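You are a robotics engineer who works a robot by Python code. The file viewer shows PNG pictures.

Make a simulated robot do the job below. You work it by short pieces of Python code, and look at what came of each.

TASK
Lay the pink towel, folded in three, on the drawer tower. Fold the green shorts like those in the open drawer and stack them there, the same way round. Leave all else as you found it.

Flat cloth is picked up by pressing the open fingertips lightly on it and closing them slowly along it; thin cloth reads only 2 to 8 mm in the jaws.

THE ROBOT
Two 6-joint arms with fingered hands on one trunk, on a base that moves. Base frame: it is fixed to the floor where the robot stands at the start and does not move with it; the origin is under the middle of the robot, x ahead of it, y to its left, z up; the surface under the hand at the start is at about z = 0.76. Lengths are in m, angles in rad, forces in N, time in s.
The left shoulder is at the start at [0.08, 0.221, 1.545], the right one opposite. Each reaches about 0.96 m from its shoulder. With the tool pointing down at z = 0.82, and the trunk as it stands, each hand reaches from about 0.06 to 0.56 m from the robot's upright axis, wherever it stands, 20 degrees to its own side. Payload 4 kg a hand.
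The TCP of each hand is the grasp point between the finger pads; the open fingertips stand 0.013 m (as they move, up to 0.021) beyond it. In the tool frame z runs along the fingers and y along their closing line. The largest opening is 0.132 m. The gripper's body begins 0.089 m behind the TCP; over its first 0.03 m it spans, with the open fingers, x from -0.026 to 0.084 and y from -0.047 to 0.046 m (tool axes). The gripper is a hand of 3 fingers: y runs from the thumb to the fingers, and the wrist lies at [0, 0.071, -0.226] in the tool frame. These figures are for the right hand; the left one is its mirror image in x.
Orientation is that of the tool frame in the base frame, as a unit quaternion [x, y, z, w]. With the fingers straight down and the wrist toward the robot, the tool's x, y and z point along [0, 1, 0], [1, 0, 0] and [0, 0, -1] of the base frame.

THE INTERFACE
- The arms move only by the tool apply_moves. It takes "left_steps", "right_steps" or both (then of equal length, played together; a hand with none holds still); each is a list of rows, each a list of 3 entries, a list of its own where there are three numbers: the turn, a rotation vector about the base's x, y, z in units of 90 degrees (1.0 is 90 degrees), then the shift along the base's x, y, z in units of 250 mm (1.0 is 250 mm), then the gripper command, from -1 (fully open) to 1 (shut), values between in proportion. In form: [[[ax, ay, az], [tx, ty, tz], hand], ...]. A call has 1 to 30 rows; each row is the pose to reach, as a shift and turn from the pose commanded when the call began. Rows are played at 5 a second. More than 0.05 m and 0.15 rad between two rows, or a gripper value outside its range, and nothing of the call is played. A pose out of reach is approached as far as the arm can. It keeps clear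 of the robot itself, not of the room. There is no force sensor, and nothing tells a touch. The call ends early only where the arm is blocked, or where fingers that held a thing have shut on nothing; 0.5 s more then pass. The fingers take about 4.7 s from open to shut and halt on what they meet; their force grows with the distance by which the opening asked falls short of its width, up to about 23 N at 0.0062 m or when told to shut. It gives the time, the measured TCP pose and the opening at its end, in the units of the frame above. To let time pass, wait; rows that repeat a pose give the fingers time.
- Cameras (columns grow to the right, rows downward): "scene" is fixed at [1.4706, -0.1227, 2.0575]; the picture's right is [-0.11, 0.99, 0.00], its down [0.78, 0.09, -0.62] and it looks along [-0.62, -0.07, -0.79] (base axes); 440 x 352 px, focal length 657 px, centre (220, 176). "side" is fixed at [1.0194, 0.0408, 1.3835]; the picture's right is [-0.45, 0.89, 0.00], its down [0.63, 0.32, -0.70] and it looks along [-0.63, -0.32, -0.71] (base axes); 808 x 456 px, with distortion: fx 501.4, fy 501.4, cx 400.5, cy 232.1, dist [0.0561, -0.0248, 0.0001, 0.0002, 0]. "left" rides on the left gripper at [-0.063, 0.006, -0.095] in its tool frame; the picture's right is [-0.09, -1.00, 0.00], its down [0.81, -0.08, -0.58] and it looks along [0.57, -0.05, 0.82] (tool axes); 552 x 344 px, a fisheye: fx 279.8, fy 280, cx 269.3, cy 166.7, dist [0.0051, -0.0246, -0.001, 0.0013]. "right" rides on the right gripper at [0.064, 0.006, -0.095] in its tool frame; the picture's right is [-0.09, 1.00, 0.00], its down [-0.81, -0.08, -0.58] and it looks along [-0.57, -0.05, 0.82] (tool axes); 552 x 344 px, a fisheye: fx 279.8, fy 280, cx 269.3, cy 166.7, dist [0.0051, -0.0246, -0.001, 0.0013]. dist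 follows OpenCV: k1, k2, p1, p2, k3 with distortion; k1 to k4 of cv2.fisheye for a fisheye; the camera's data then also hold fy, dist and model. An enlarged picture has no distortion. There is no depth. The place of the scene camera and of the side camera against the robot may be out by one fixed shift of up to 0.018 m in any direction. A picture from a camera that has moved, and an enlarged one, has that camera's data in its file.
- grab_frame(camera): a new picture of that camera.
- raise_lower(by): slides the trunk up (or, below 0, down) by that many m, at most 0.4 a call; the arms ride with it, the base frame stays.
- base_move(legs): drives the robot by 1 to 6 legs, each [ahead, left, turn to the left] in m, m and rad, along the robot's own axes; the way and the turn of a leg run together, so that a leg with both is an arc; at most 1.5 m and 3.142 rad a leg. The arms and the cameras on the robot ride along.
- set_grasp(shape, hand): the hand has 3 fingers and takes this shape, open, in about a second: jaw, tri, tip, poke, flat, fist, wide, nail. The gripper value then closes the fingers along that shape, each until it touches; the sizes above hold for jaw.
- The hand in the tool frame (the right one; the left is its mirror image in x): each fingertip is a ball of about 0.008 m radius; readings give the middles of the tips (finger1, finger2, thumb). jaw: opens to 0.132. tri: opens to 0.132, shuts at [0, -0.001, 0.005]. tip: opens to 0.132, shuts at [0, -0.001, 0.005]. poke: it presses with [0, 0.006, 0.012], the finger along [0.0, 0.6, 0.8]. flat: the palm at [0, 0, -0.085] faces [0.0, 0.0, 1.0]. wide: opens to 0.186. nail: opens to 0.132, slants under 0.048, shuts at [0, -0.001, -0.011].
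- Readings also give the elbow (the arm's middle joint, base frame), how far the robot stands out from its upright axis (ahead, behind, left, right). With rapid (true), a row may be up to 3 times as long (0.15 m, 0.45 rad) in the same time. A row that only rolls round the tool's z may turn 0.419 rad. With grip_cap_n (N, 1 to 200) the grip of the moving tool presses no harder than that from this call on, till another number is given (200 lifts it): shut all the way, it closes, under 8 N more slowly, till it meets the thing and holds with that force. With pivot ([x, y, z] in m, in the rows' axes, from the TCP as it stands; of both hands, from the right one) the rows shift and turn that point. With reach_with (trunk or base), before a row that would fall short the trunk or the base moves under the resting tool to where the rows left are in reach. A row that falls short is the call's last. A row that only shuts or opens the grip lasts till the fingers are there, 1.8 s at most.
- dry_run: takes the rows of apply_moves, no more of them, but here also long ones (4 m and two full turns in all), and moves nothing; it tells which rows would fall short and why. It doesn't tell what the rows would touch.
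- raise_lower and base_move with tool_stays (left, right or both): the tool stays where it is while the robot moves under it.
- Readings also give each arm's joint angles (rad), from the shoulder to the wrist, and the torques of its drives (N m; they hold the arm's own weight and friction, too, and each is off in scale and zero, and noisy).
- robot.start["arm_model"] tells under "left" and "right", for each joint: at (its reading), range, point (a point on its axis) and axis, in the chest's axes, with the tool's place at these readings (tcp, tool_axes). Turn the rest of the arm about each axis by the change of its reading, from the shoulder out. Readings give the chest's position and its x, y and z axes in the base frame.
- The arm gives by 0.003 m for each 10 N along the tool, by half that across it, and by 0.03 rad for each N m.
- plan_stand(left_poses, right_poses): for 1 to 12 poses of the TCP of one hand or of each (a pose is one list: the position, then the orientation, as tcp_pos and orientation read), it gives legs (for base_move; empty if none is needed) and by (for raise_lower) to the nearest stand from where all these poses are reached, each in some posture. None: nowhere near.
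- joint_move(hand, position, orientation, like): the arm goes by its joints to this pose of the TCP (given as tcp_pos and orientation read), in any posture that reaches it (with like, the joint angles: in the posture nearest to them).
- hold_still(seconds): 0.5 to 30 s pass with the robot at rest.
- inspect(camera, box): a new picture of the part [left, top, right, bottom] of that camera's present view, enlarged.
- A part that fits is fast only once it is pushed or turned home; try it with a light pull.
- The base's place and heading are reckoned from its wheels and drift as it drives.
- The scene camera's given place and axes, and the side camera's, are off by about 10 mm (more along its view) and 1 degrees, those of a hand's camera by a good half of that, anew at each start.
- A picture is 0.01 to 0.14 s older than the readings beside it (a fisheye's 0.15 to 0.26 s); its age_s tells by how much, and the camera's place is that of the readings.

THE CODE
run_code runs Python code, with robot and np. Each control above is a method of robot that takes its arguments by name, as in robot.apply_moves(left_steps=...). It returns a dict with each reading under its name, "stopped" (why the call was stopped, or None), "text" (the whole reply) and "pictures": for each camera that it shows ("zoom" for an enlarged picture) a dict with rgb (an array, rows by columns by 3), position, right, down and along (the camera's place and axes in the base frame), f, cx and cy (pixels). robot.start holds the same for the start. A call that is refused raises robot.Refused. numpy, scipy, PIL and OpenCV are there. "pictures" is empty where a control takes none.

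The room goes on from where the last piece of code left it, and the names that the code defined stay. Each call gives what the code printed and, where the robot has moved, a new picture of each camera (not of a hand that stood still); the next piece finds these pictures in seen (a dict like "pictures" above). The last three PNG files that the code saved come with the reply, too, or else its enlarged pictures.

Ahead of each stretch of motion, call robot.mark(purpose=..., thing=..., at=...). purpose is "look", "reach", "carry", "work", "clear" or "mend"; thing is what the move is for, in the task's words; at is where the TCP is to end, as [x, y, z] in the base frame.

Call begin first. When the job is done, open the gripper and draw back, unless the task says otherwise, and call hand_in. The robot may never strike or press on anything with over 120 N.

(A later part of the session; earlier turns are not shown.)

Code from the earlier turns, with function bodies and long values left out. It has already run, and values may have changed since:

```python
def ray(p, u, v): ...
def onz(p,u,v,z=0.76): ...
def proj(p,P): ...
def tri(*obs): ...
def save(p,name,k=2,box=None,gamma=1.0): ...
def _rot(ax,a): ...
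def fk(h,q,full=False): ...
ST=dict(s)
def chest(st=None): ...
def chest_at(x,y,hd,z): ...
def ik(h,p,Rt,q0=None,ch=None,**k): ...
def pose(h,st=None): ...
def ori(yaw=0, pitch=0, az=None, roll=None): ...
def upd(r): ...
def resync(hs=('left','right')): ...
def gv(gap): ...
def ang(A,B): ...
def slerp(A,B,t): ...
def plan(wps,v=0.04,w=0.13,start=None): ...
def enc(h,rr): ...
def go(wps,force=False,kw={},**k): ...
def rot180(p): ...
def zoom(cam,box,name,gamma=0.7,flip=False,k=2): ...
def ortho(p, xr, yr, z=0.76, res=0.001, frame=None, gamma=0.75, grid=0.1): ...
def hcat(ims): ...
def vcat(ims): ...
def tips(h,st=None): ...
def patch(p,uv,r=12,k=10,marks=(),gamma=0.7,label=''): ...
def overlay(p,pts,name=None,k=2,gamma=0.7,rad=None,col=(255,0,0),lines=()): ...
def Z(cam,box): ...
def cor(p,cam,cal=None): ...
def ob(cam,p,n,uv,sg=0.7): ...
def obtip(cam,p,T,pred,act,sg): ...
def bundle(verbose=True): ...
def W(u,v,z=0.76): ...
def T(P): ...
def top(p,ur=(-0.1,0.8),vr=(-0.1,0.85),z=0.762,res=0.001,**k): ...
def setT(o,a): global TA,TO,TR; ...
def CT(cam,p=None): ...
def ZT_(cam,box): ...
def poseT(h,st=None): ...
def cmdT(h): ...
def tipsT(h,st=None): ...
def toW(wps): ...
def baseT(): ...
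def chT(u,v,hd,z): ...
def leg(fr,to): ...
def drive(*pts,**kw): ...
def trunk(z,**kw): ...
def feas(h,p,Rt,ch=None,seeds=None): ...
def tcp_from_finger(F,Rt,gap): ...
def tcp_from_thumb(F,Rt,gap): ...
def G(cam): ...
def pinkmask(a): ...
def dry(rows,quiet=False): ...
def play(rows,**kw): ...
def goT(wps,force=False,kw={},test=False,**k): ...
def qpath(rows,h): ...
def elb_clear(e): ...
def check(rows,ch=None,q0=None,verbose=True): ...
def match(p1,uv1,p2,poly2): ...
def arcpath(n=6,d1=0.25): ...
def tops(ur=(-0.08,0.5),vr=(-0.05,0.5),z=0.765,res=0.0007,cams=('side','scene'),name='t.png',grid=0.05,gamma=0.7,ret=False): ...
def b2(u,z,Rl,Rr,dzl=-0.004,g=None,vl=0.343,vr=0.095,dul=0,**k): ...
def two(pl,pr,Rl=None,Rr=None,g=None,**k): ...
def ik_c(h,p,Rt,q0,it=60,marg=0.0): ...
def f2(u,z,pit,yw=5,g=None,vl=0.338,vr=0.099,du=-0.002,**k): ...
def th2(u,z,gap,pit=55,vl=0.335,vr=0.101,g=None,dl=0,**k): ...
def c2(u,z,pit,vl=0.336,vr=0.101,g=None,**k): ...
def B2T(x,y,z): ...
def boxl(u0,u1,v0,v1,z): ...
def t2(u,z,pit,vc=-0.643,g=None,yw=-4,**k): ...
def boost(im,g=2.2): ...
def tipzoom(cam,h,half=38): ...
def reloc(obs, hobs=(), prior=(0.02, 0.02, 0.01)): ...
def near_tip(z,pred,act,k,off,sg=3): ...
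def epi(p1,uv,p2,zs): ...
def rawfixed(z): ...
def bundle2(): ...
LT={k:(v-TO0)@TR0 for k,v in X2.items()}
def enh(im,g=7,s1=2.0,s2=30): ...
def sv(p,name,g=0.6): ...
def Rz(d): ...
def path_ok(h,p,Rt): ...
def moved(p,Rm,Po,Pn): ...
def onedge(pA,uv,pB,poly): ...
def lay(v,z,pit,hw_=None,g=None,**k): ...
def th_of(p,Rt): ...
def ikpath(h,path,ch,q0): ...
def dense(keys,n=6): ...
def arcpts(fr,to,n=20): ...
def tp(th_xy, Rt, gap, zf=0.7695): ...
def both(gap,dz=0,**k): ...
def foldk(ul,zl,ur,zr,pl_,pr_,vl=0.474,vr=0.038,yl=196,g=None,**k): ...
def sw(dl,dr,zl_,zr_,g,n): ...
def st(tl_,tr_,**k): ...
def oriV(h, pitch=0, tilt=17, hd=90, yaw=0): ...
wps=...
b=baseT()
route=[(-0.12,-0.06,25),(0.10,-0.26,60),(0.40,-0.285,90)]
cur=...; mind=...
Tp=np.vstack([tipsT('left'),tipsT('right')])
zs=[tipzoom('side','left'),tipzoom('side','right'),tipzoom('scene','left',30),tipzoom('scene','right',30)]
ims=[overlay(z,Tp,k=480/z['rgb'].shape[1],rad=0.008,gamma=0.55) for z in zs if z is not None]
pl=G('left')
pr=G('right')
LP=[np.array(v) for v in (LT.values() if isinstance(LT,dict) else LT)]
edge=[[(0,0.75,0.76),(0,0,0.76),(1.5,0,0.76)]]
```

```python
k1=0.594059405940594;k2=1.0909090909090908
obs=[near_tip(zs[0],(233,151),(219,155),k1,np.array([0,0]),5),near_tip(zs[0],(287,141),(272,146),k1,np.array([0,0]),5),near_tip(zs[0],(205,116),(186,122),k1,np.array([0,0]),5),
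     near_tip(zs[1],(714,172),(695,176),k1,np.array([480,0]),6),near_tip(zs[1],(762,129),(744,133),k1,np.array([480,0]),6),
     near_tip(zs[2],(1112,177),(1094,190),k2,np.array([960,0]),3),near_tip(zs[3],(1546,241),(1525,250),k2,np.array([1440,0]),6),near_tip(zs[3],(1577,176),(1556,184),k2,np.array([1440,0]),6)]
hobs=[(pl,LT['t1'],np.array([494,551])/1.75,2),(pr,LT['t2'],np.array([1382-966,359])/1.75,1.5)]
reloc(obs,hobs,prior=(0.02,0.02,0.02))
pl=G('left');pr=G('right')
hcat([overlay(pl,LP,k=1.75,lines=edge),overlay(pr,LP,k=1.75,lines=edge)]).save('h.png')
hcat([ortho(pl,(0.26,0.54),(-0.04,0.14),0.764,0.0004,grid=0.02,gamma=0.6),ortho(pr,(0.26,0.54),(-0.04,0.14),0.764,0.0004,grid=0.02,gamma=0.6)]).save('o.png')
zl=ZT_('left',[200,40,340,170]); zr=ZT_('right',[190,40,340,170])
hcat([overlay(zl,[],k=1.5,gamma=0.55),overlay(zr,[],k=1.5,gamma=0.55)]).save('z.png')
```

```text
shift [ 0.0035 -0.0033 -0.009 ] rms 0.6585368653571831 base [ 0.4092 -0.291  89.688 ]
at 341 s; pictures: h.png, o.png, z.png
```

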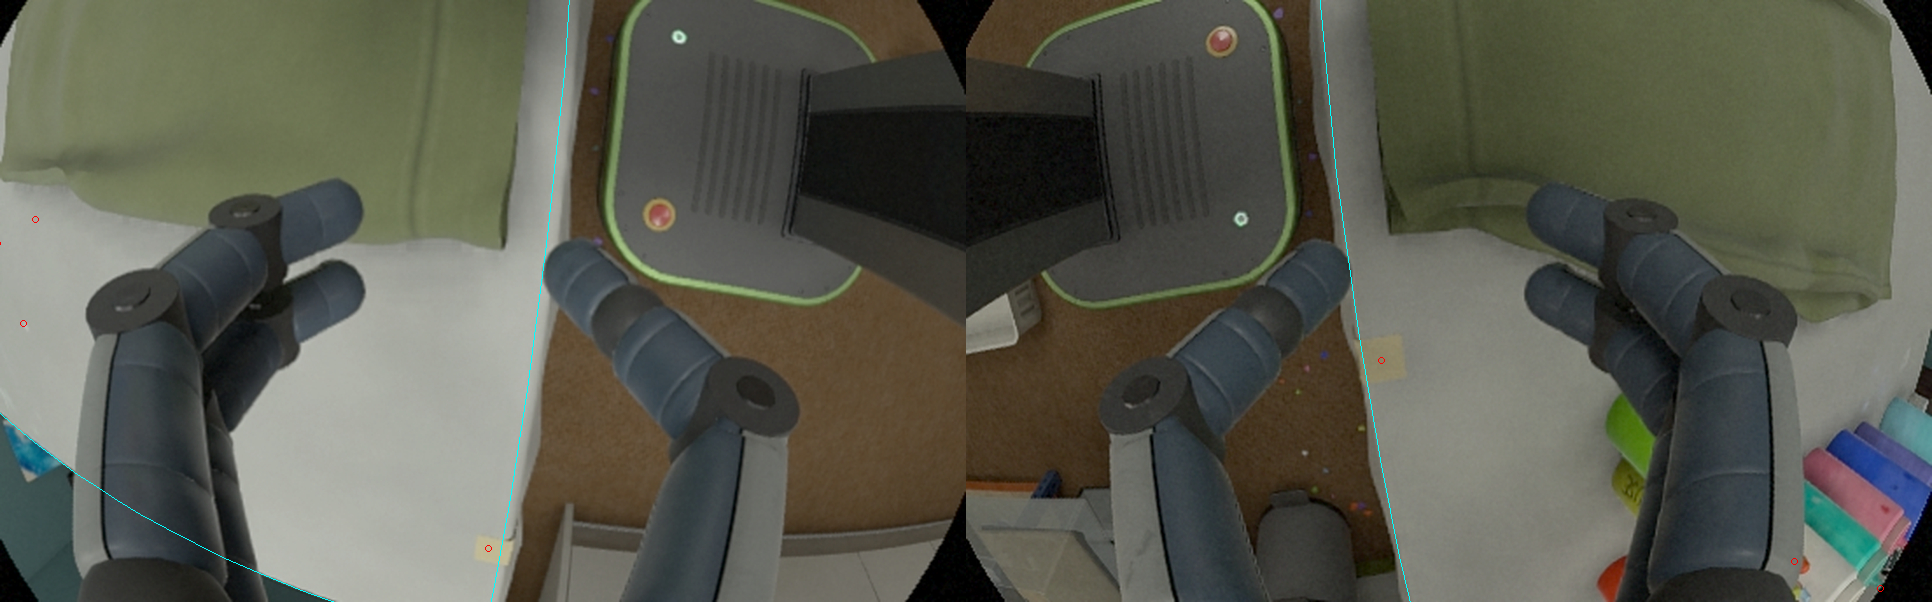

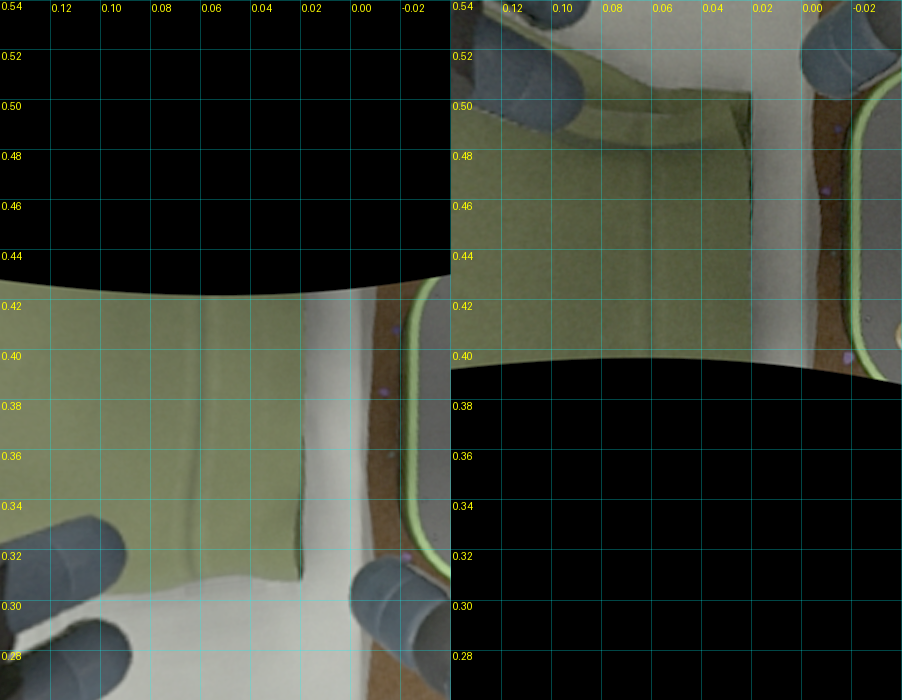

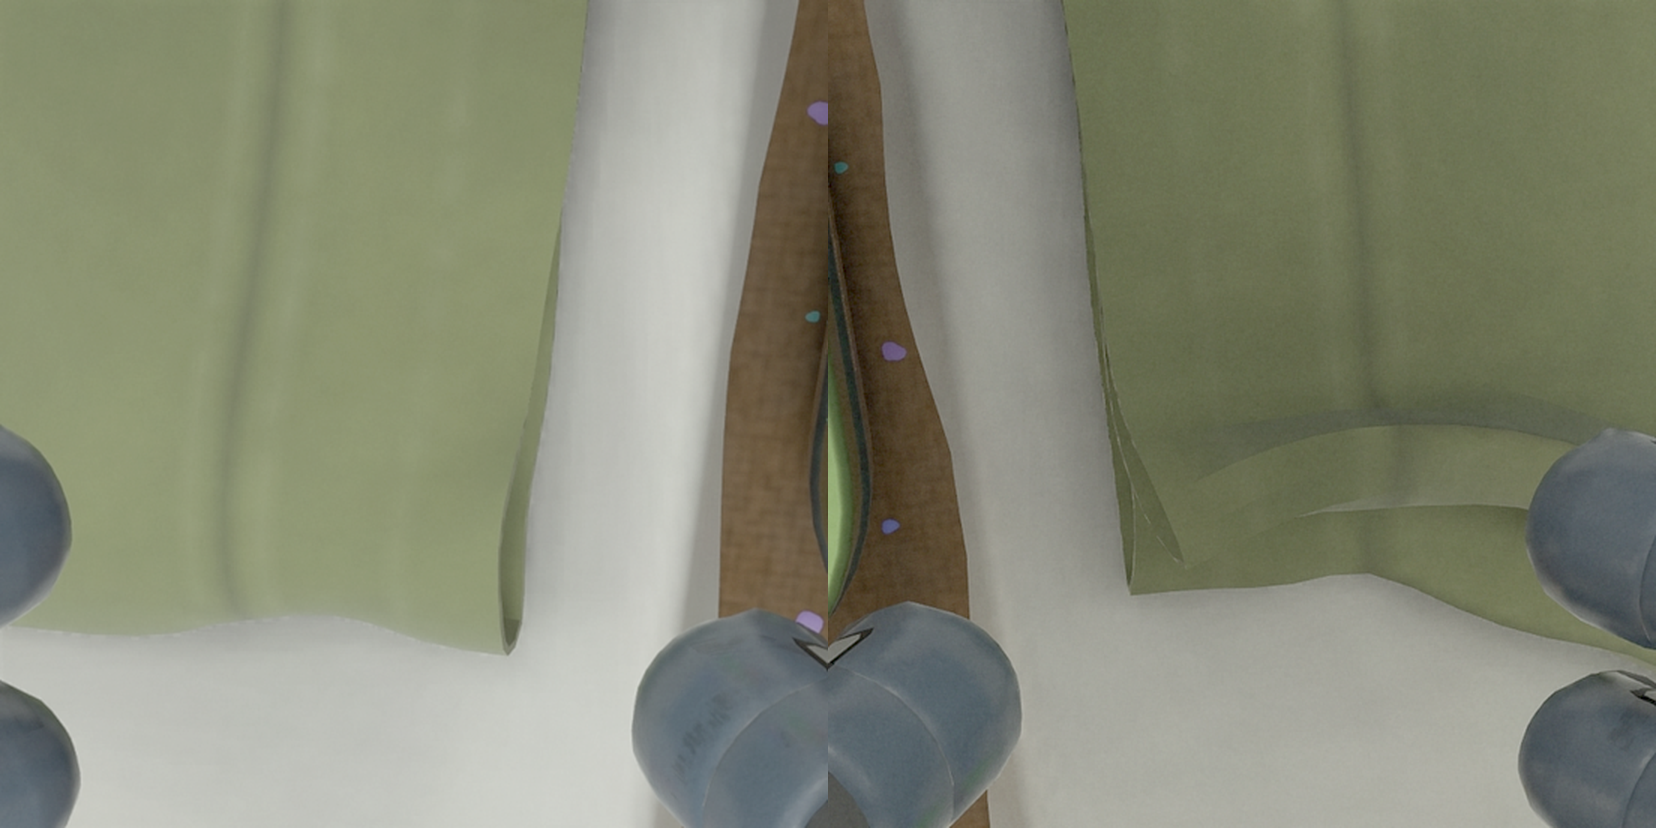

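```python
TI=15
UL,UR=0.328,0.477
g0=0.044
RL0,RR0=oriV('left',7.5,TI),oriV('right',7.5,TI)
pL=tcp_from_thumb((UL,0.006,0.770),RL0,g0); pR=tcp_from_thumb((UR,0.006,0.770),RR0,g0)
print(pL,pR)
robot.mark(purpose='reach',thing='green shorts (waistband)',at=W(*pR).tolist())
wps=[two(pL+[0,0,0.025],pR+[0,0,0.025],RL0,RR0,gv(g0),v=0.03),two(pL+[0,0,0.006],pR+[0,0,0.006],v=0.012),two(pL,pR,v=0.004)]
tq0={h:np.array(ST[h+'_joint torques']) for h in('left','right')}
r=goT(wps)
print(tipsT('left'),tipsT('right'))
zl=ZT_('left',[150,60,390,250]); zr=ZT_('right',[150,60,390,250])
hcat([overlay(zl,[],k=1.5,gamma=0.55),overlay(zr,[],k=1.5,gamma=0.55)]).save('z.png')
overlay(ZT_('side',[40,150,240,300]),[],k=1.4,gamma=0.6).save('s.png')
```

```text
[0.3271 0.0363 0.7774] [0.4779 0.0363 0.7774]
left 7 rows; bad [] 0 maxjump 0.13 margin 0.2 elbow 0.142 q [-0.27 -0.09  0.    1.25  0.35 -1.68  0.11]
right 7 rows; bad [] 0 maxjump 0.14 margin 0.21 elbow 0.14 q [-0.31 -0.08  0.    1.23  0.36 -1.66  0.13]
left [0.3296 0.0368 0.7793] err [0.0025 0.0005 0.0019] 0.001 gap 0.0439 t 343.1 tips(tool) [[-0.0124, 0.03, 0.0047], [0.0116, 0.0304, 0.0051], [0.0003, -0.0312, 0.0036]]
right [0.4804 0.0367 0.7789] err [0.0025 0.0004 0.0015] 0.002 gap 0.0449 t 343.1 tips(tool) [[0.0119, 0.03, 0.0048], [-0.0118, 0.031, 0.0045], [-0.0005, -0.0313, 0.0043]]
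[[0.3428 0.0667 0.7819]
 [0.3197 0.068  0.7754]
 [0.3303 0.0063 0.7717]] [[0.4677 0.0666 0.7812]
 [0.4907 0.0683 0.7755]
 [0.4798 0.0062 0.7706]]
at 343 s; pictures: scene, right, left, side, z.png, s.png
```

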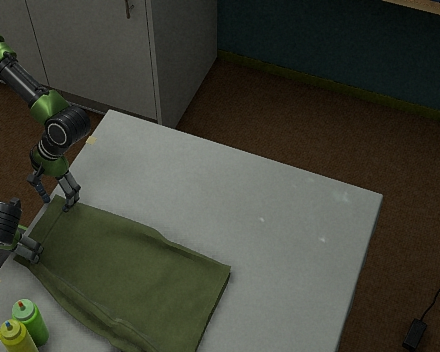

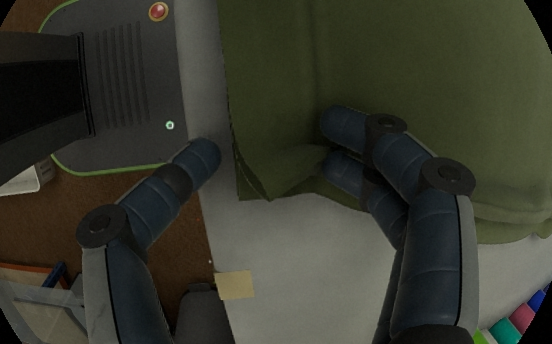

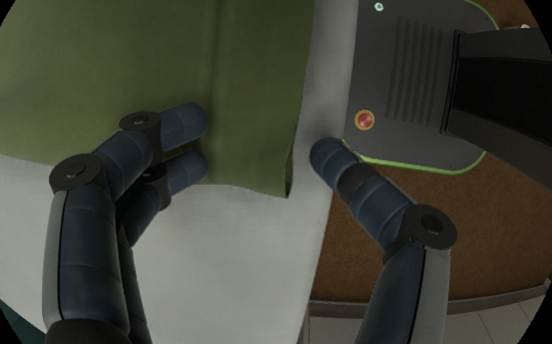

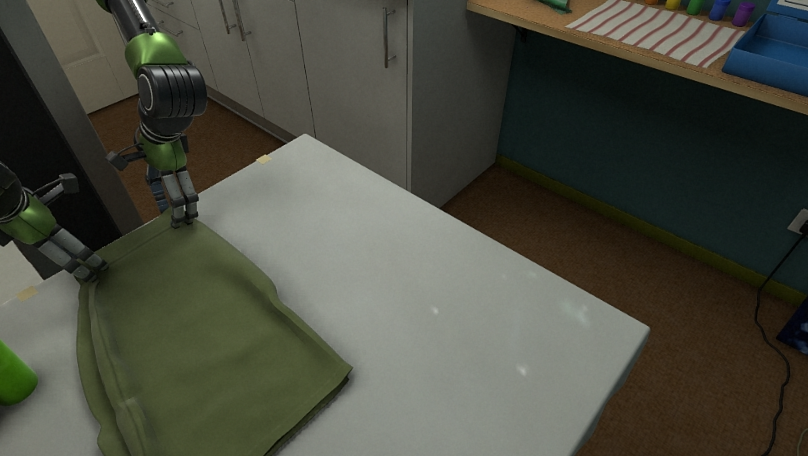

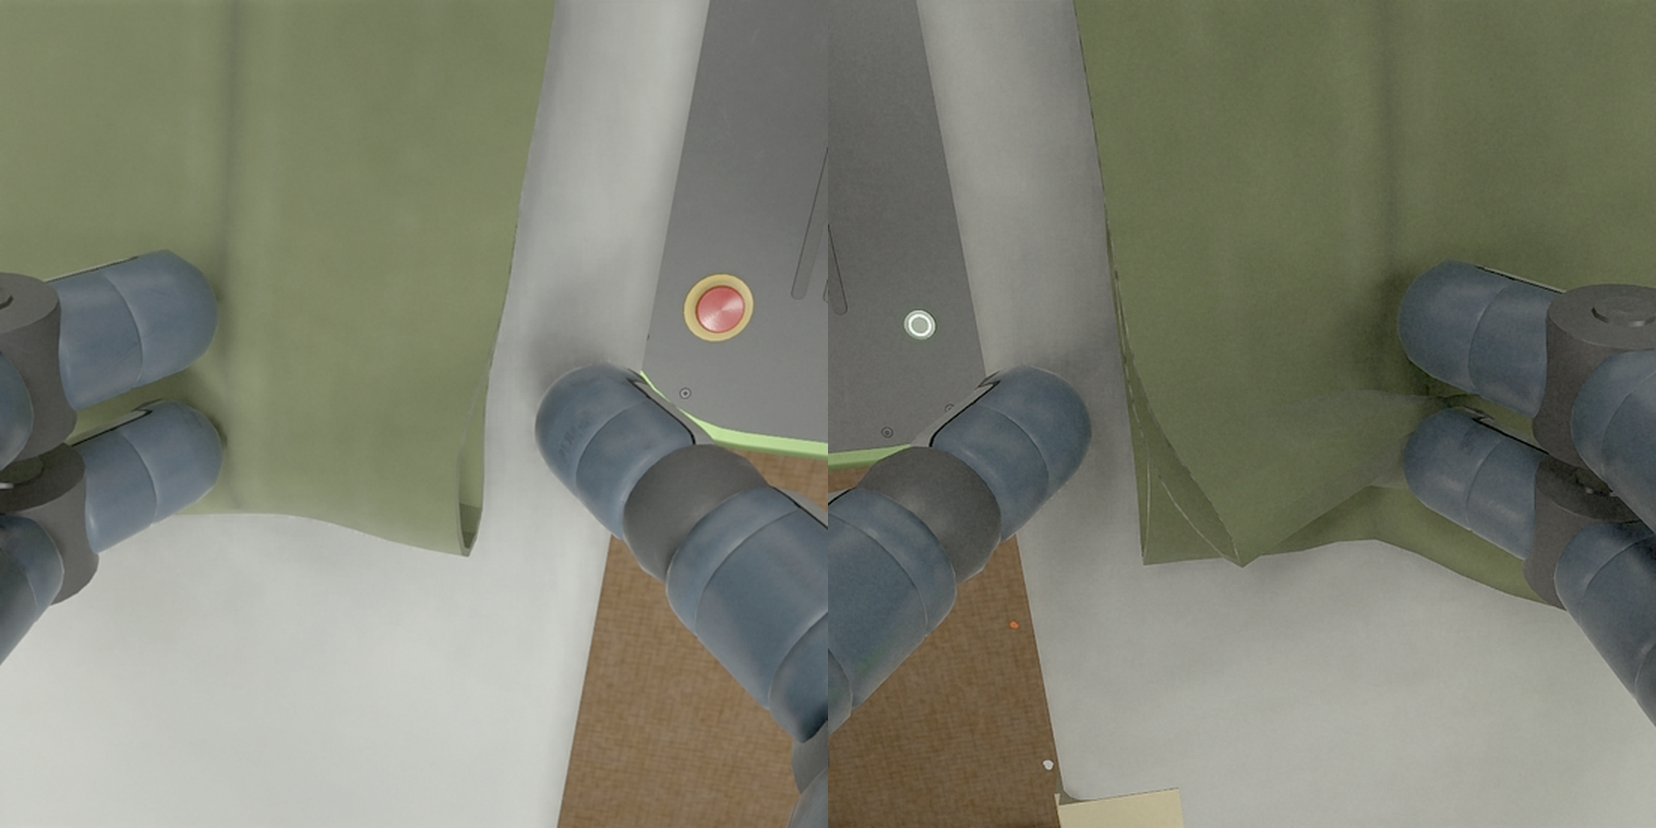

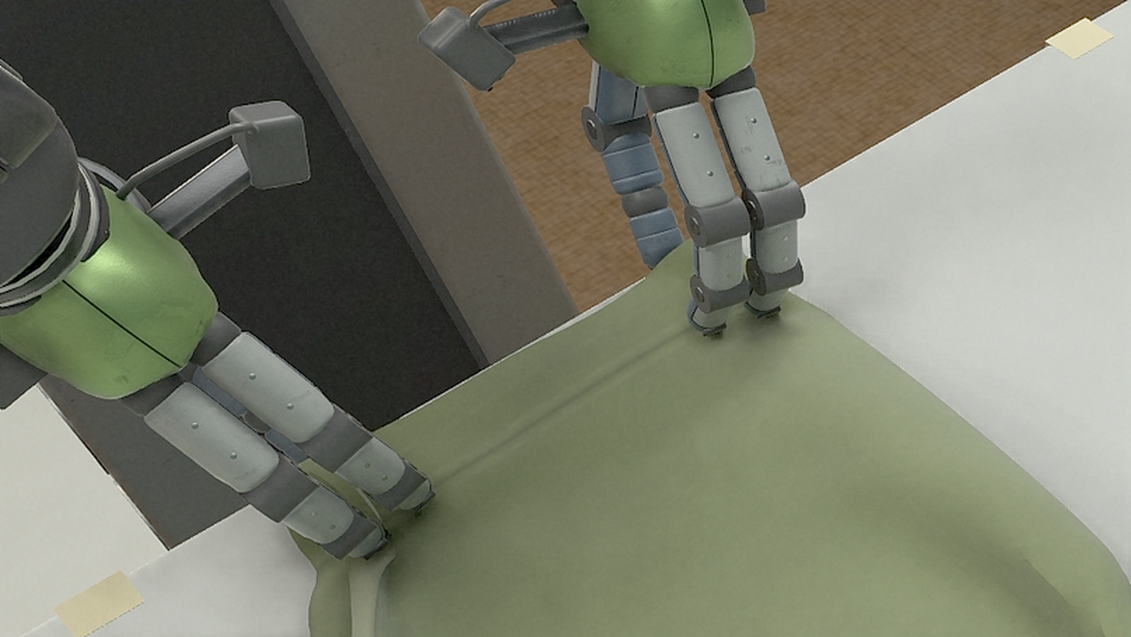

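```python
wps=[]
gaps=[0.044,0.040,0.0355,0.031,0.0265,0.022,0.0175,0.013,0.009,0.0045,0.0]
for i,g in enumerate(gaps):
    d=max(g,0.014)+0.017; pit=np.degrees(np.arcsin(0.0072/d)+np.arctan(0.0013/d))
    RL_,RR_=oriV('left',pit,TI),oriV('right',pit,TI)
    ge=max(g,0.006)
    wps.append(two(tcp_from_finger((UL,0.0668,0.7747),RL_,ge),tcp_from_finger((UR,0.0668,0.7747),RR_,ge),RL_,RR_,gv(g) if g>0 else 1.0,n=1))
wps.append(two(None,None,g=1.0,n=2))
r=goT(wps)
print(tipsT('left'),tipsT('right'))
zl=ZT_('left',[150,60,390,250]); zr=ZT_('right',[150,60,390,250])
hcat([overlay(zl,[],k=1.5,gamma=0.55),overlay(zr,[],k=1.5,gamma=0.55)]).save('z.png')
hcat([overlay(ZT_('side',[40,150,240,300]),[],k=1.3,gamma=0.6),overlay(ZT_('scene',[0,170,125,280]),[],k=1.7,gamma=0.6)]).save('s.png')
```

```text
left 13 rows; bad [] 0 maxjump 0.03 margin 0.34 elbow 0.158 q [-0.27 -0.14  0.    1.3   0.31 -1.54  0.09]
right 13 rows; bad [] 0 maxjump 0.03 margin 0.36 elbow 0.16 q [-0.33 -0.12  0.    1.28  0.33 -1.53  0.12]
left [0.3294 0.0549 0.7767] err [0.0027 0.     0.0004] 0.007 gap 0.0106 t 346.1 tips(tool) [[-0.0117, 0.0087, 0.0031], [0.0127, 0.0078, 0.0031], [0.0, -0.0077, 0.0007]]
right [0.4801 0.0554 0.7775] err [0.0018 0.0005 0.0012] 0.005 gap 0.0119 t 346.1 tips(tool) [[0.0118, 0.0086, 0.0029], [-0.0115, 0.0108, 0.0034], [0.0004, -0.0052, -0.0001]]
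[[0.3415 0.0633 0.779 ]
 [0.3179 0.0641 0.7728]
 [0.3296 0.0477 0.774 ]] [[0.4679 0.0636 0.7801]
 [0.4902 0.0675 0.7744]
 [0.4797 0.0503 0.7763]]
at 346 s; pictures: scene, right, left, side, z.png, s.png
```

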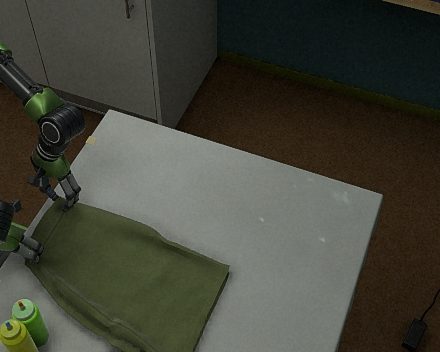

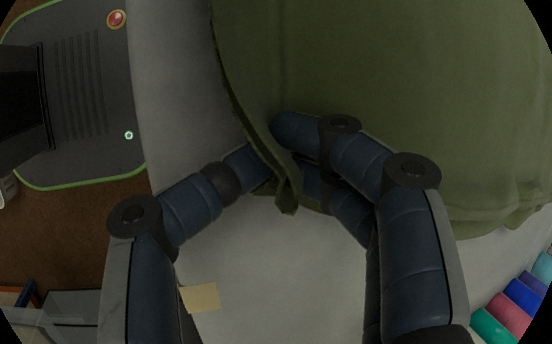

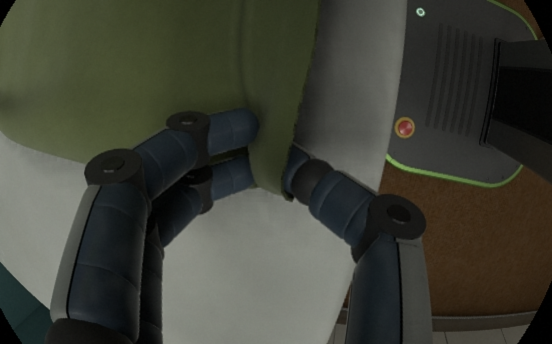

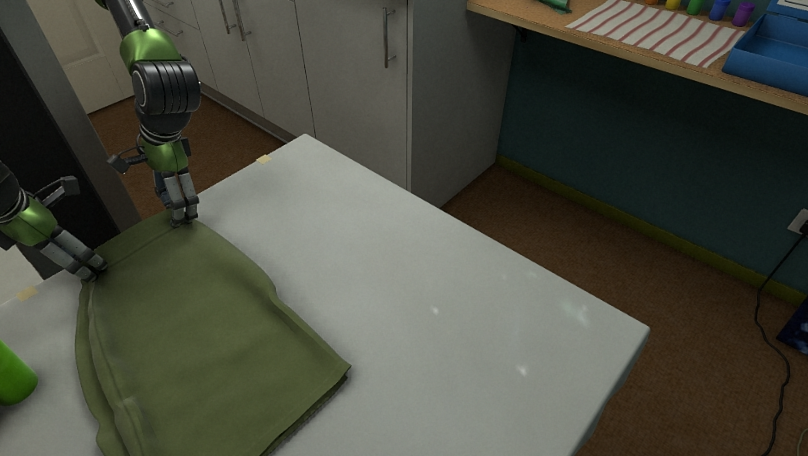

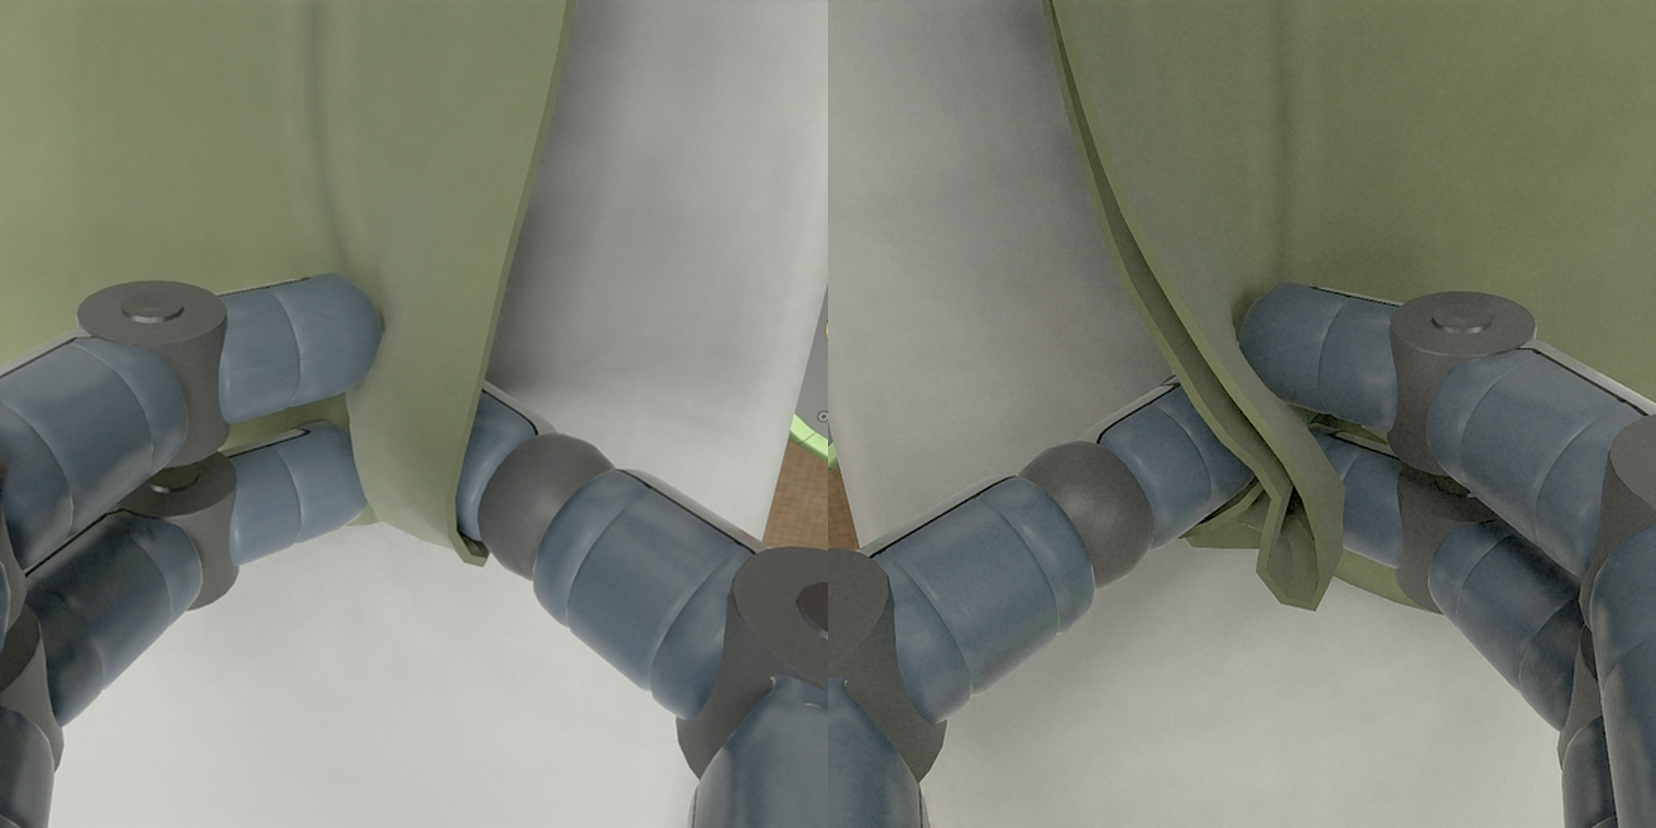

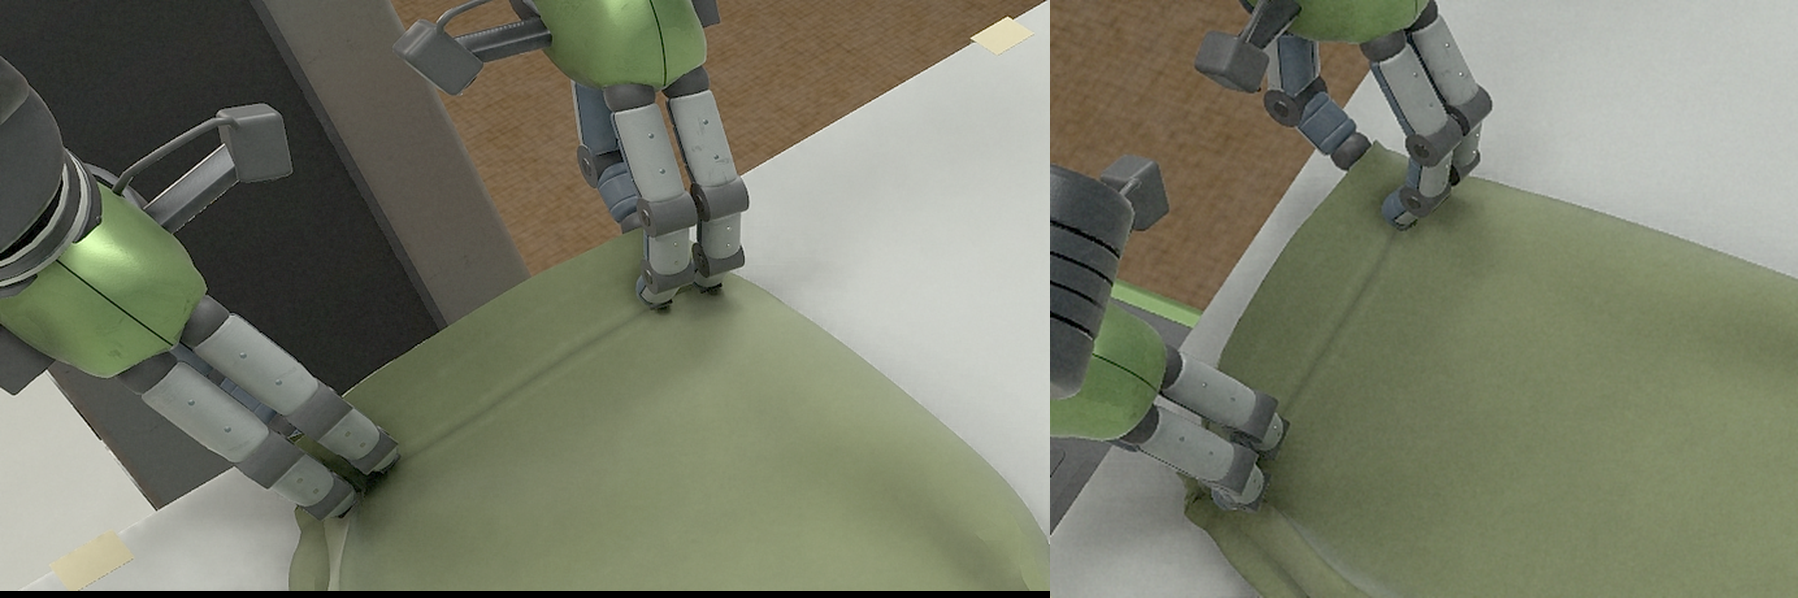

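```python
robot.mark(purpose='work',thing='green shorts (fold across)',at=W(0.437,0.18,0.80).tolist())
r=goT([two((UL,0.058,0.79),(UR,0.058,0.79),v=0.012),two((UL-0.002,0.056,0.835),(UR-0.002,0.056,0.835),oriV('left',18,TI),oriV('right',18,TI),v=0.02)])
zl=ZT_('left',[130,0,410,250]); zr=ZT_('right',[130,0,410,250])
hcat([overlay(zl,[],k=1.5,gamma=0.5),overlay(zr,[],k=1.5,gamma=0.5)]).save('z.png')
hcat([overlay(ZT_('side',[0,130,240,320]),[],k=1.3,gamma=0.6),overlay(ZT_('scene',[0,150,135,290]),[],k=1.7,gamma=0.6)]).save('s.png')
```

```text
left 5 rows; bad [] 0 maxjump 0.07 margin 0.33 elbow 0.145 q [-0.28 -0.22  0.    1.57  0.3  -1.68  0.14]
right 5 rows; bad [] 0 maxjump 0.07 margin 0.35 elbow 0.148 q [-0.35 -0.2   0.    1.55  0.32 -1.66  0.19]
left [0.3285 0.0565 0.8347] err [ 0.0025  0.0005 -0.0003] 0.004 gap 0.0102 t 347.7 tips(tool) [[-0.0127, 0.0077, 0.003], [0.0127, 0.0078, 0.0031], [-0.0002, -0.0073, 0.0011]]
right [0.478  0.057  0.8351] err [0.003  0.001  0.0001] 0.002 gap 0.0079 t 347.7 tips(tool) [[0.0122, 0.0087, 0.0035], [-0.0124, 0.011, 0.0042], [0.0003, -0.006, 0.0006]]
at 348 s; pictures: scene, right, left, side, z.png, s.png
```

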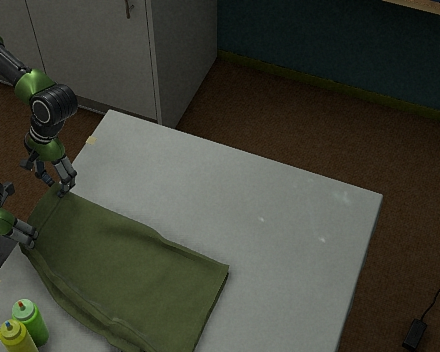

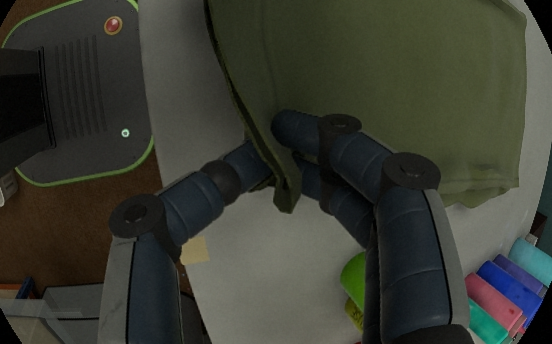

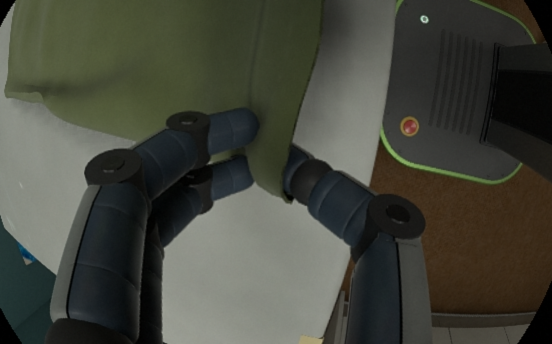

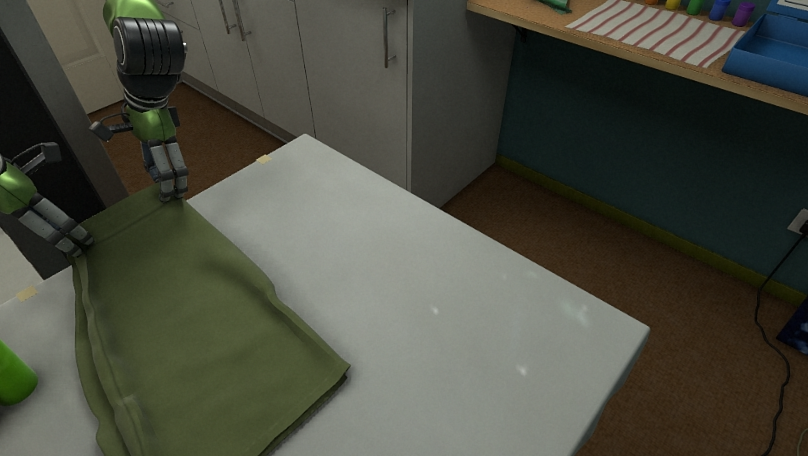

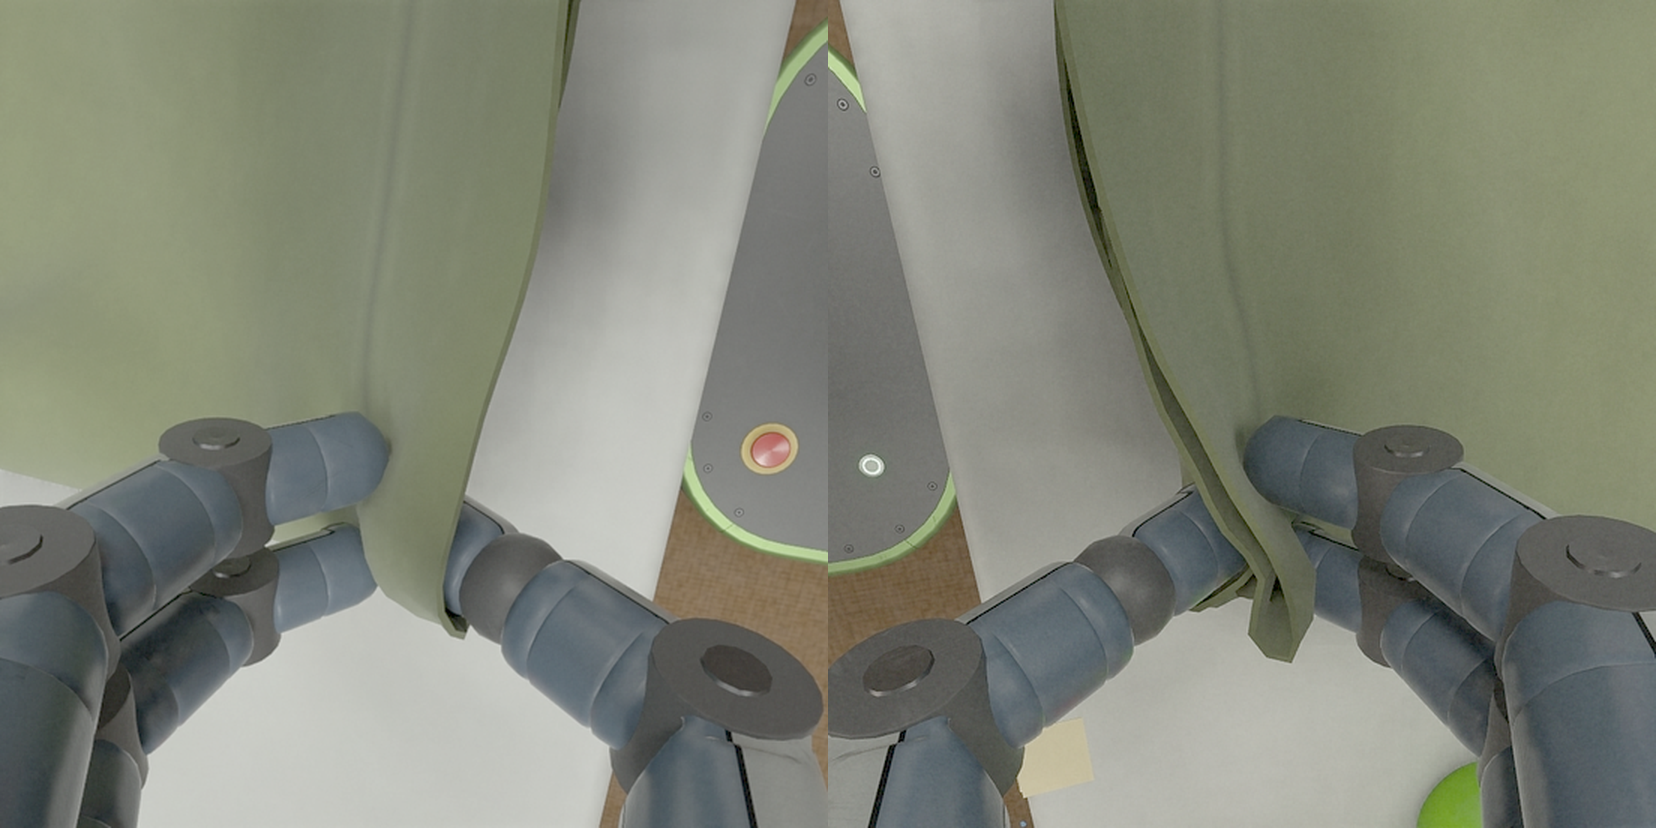

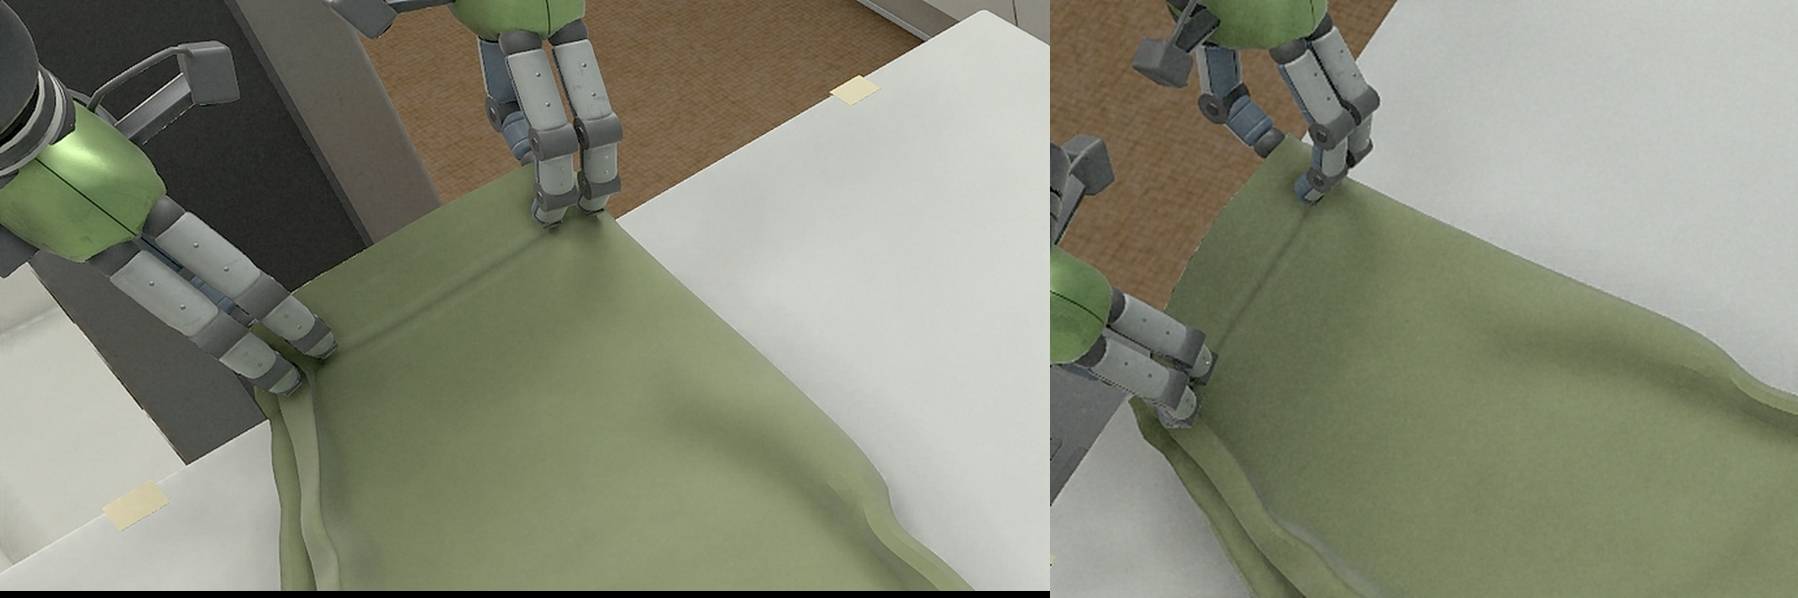

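```python
r=goT([two((UL-0.012,0.0,0.885),(UR-0.012,0.0,0.885),oriV('left',18,TI),oriV('right',18,TI),v=0.025),
       two((UL-0.038,-0.115,0.97),(UR-0.038,-0.115,0.97),oriV('left',17,TI),oriV('right',17,TI),v=0.028),
       two((UL-0.042,-0.135,0.985),(UR-0.042,-0.135,0.985),v=0.014)])
ps_=tops((0.2,0.68),(-0.12,0.35),0.766,0.0007)
```

```text
left 12 rows; bad [] 0 maxjump 0.08 margin 0.18 elbow 0.137 q [-0.44 -0.83  0.    2.35  0.37 -1.8   0.36]
right 12 rows; bad [] 0 maxjump 0.1 margin 0.26 elbow 0.144 q [-1.03 -0.61  0.    2.27  0.47 -1.69  0.94]
left [ 0.2882 -0.1343  0.9848] err [ 0.0022  0.0007 -0.0002] 0.008 gap 0.0102 t 351.7 tips(tool) [[-0.0127, 0.0077, 0.003], [0.0127, 0.0078, 0.0031], [-0.0002, -0.0073, 0.0011]]
right [ 0.4369 -0.1345  0.9848] err [ 0.0019  0.0005 -0.0002] 0.006 gap 0.0073 t 351.7 tips(tool) [[0.0122, 0.0087, 0.0035], [-0.0118, 0.0105, 0.0054], [0.0003, -0.006, 0.0006]]
at 352 s; pictures: scene, right, left, side, t.png
```

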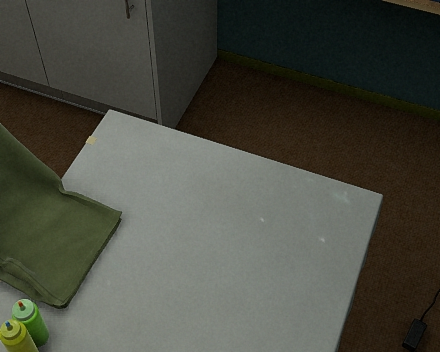

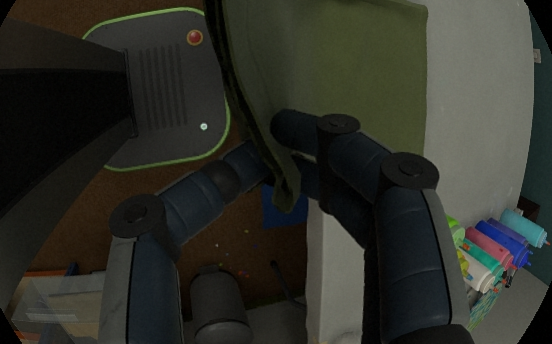

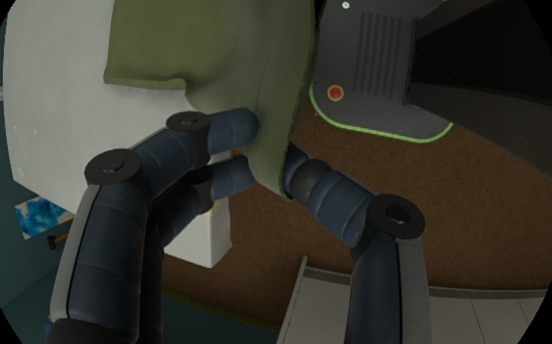

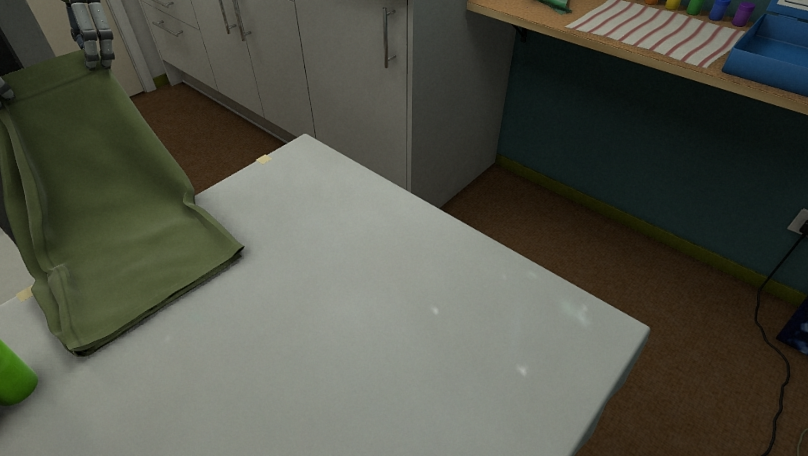

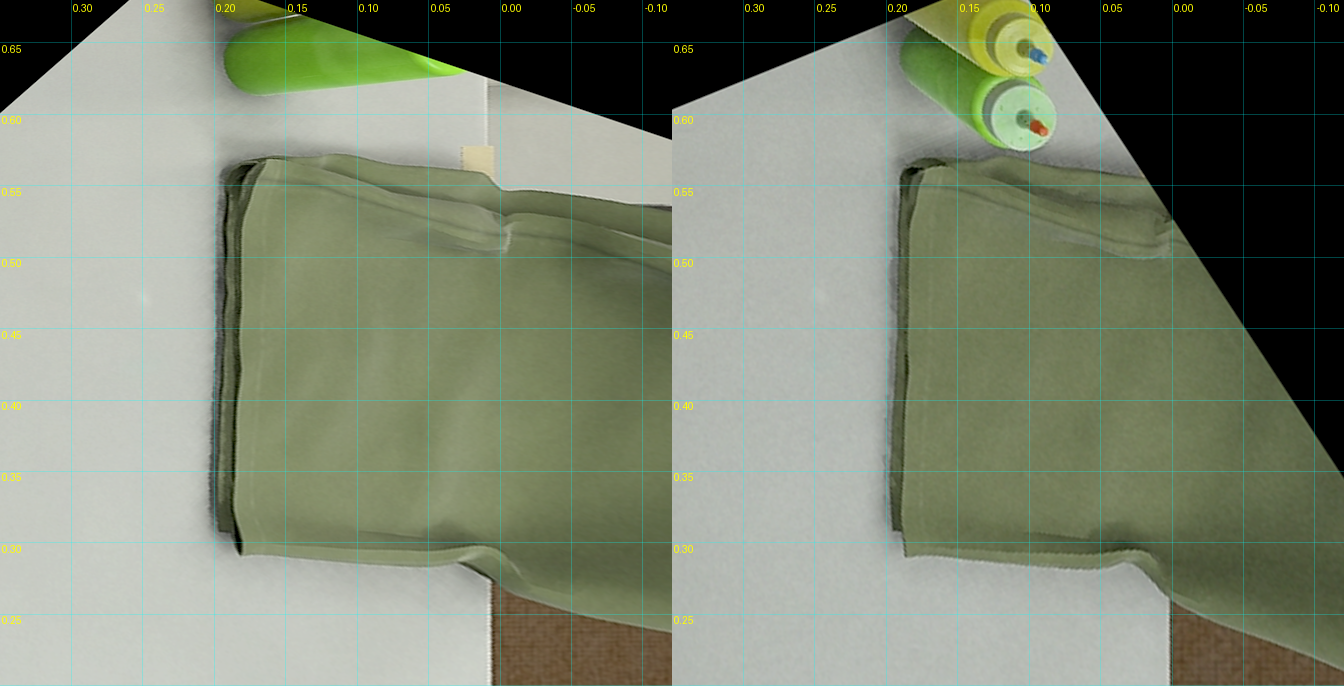

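```python
uL,uR=UL-0.042,UR-0.042
def FP(v,z,pit,**k): return two((uL,v,z),(uR,v,z),oriV('left',pit,TI),oriV('right',pit,TI),**k)
def FP(vv,z,pit,g=None,**k): return two((uL,vv,z),(uR,vv,z),oriV('left',pit,TI),oriV('right',pit,TI),g,**k)
r=goT([FP(-0.140,1.012,18,v=0.014),FP(-0.125,1.016,19,v=0.02),FP(-0.05,1.012,24,v=0.028),FP(0.01,0.995,25,v=0.028)])
ps_=tops((0.2,0.68),(-0.12,0.35),0.766,0.0007)
```

```text
left 9 rows; bad [] 0 maxjump 0.07 margin 0.04 elbow 0.13 q [-0.19 -0.49  0.    2.23  0.27 -1.96  0.13]
right 9 rows; bad [] 0 maxjump 0.09 margin 0.13 elbow 0.164 q [-0.61 -0.37  0.    2.15  0.34 -1.88  0.55]
left [0.2878 0.0109 0.9949] err [ 0.0018  0.0009 -0.0001] 0.008 gap 0.0102 t 354.4 tips(tool) [[-0.0112, 0.0091, 0.0029], [0.0127, 0.0078, 0.0031], [-0.0002, -0.0073, 0.0011]]
right [0.4369 0.012  0.9943] err [ 0.0019  0.002  -0.0007] 0.008 gap 0.0073 t 354.4 tips(tool) [[0.0122, 0.0087, 0.0035], [-0.0122, 0.0096, 0.0044], [0.0003, -0.006, 0.0006]]
at 355 s; pictures: scene, right, left, side, t.png
```

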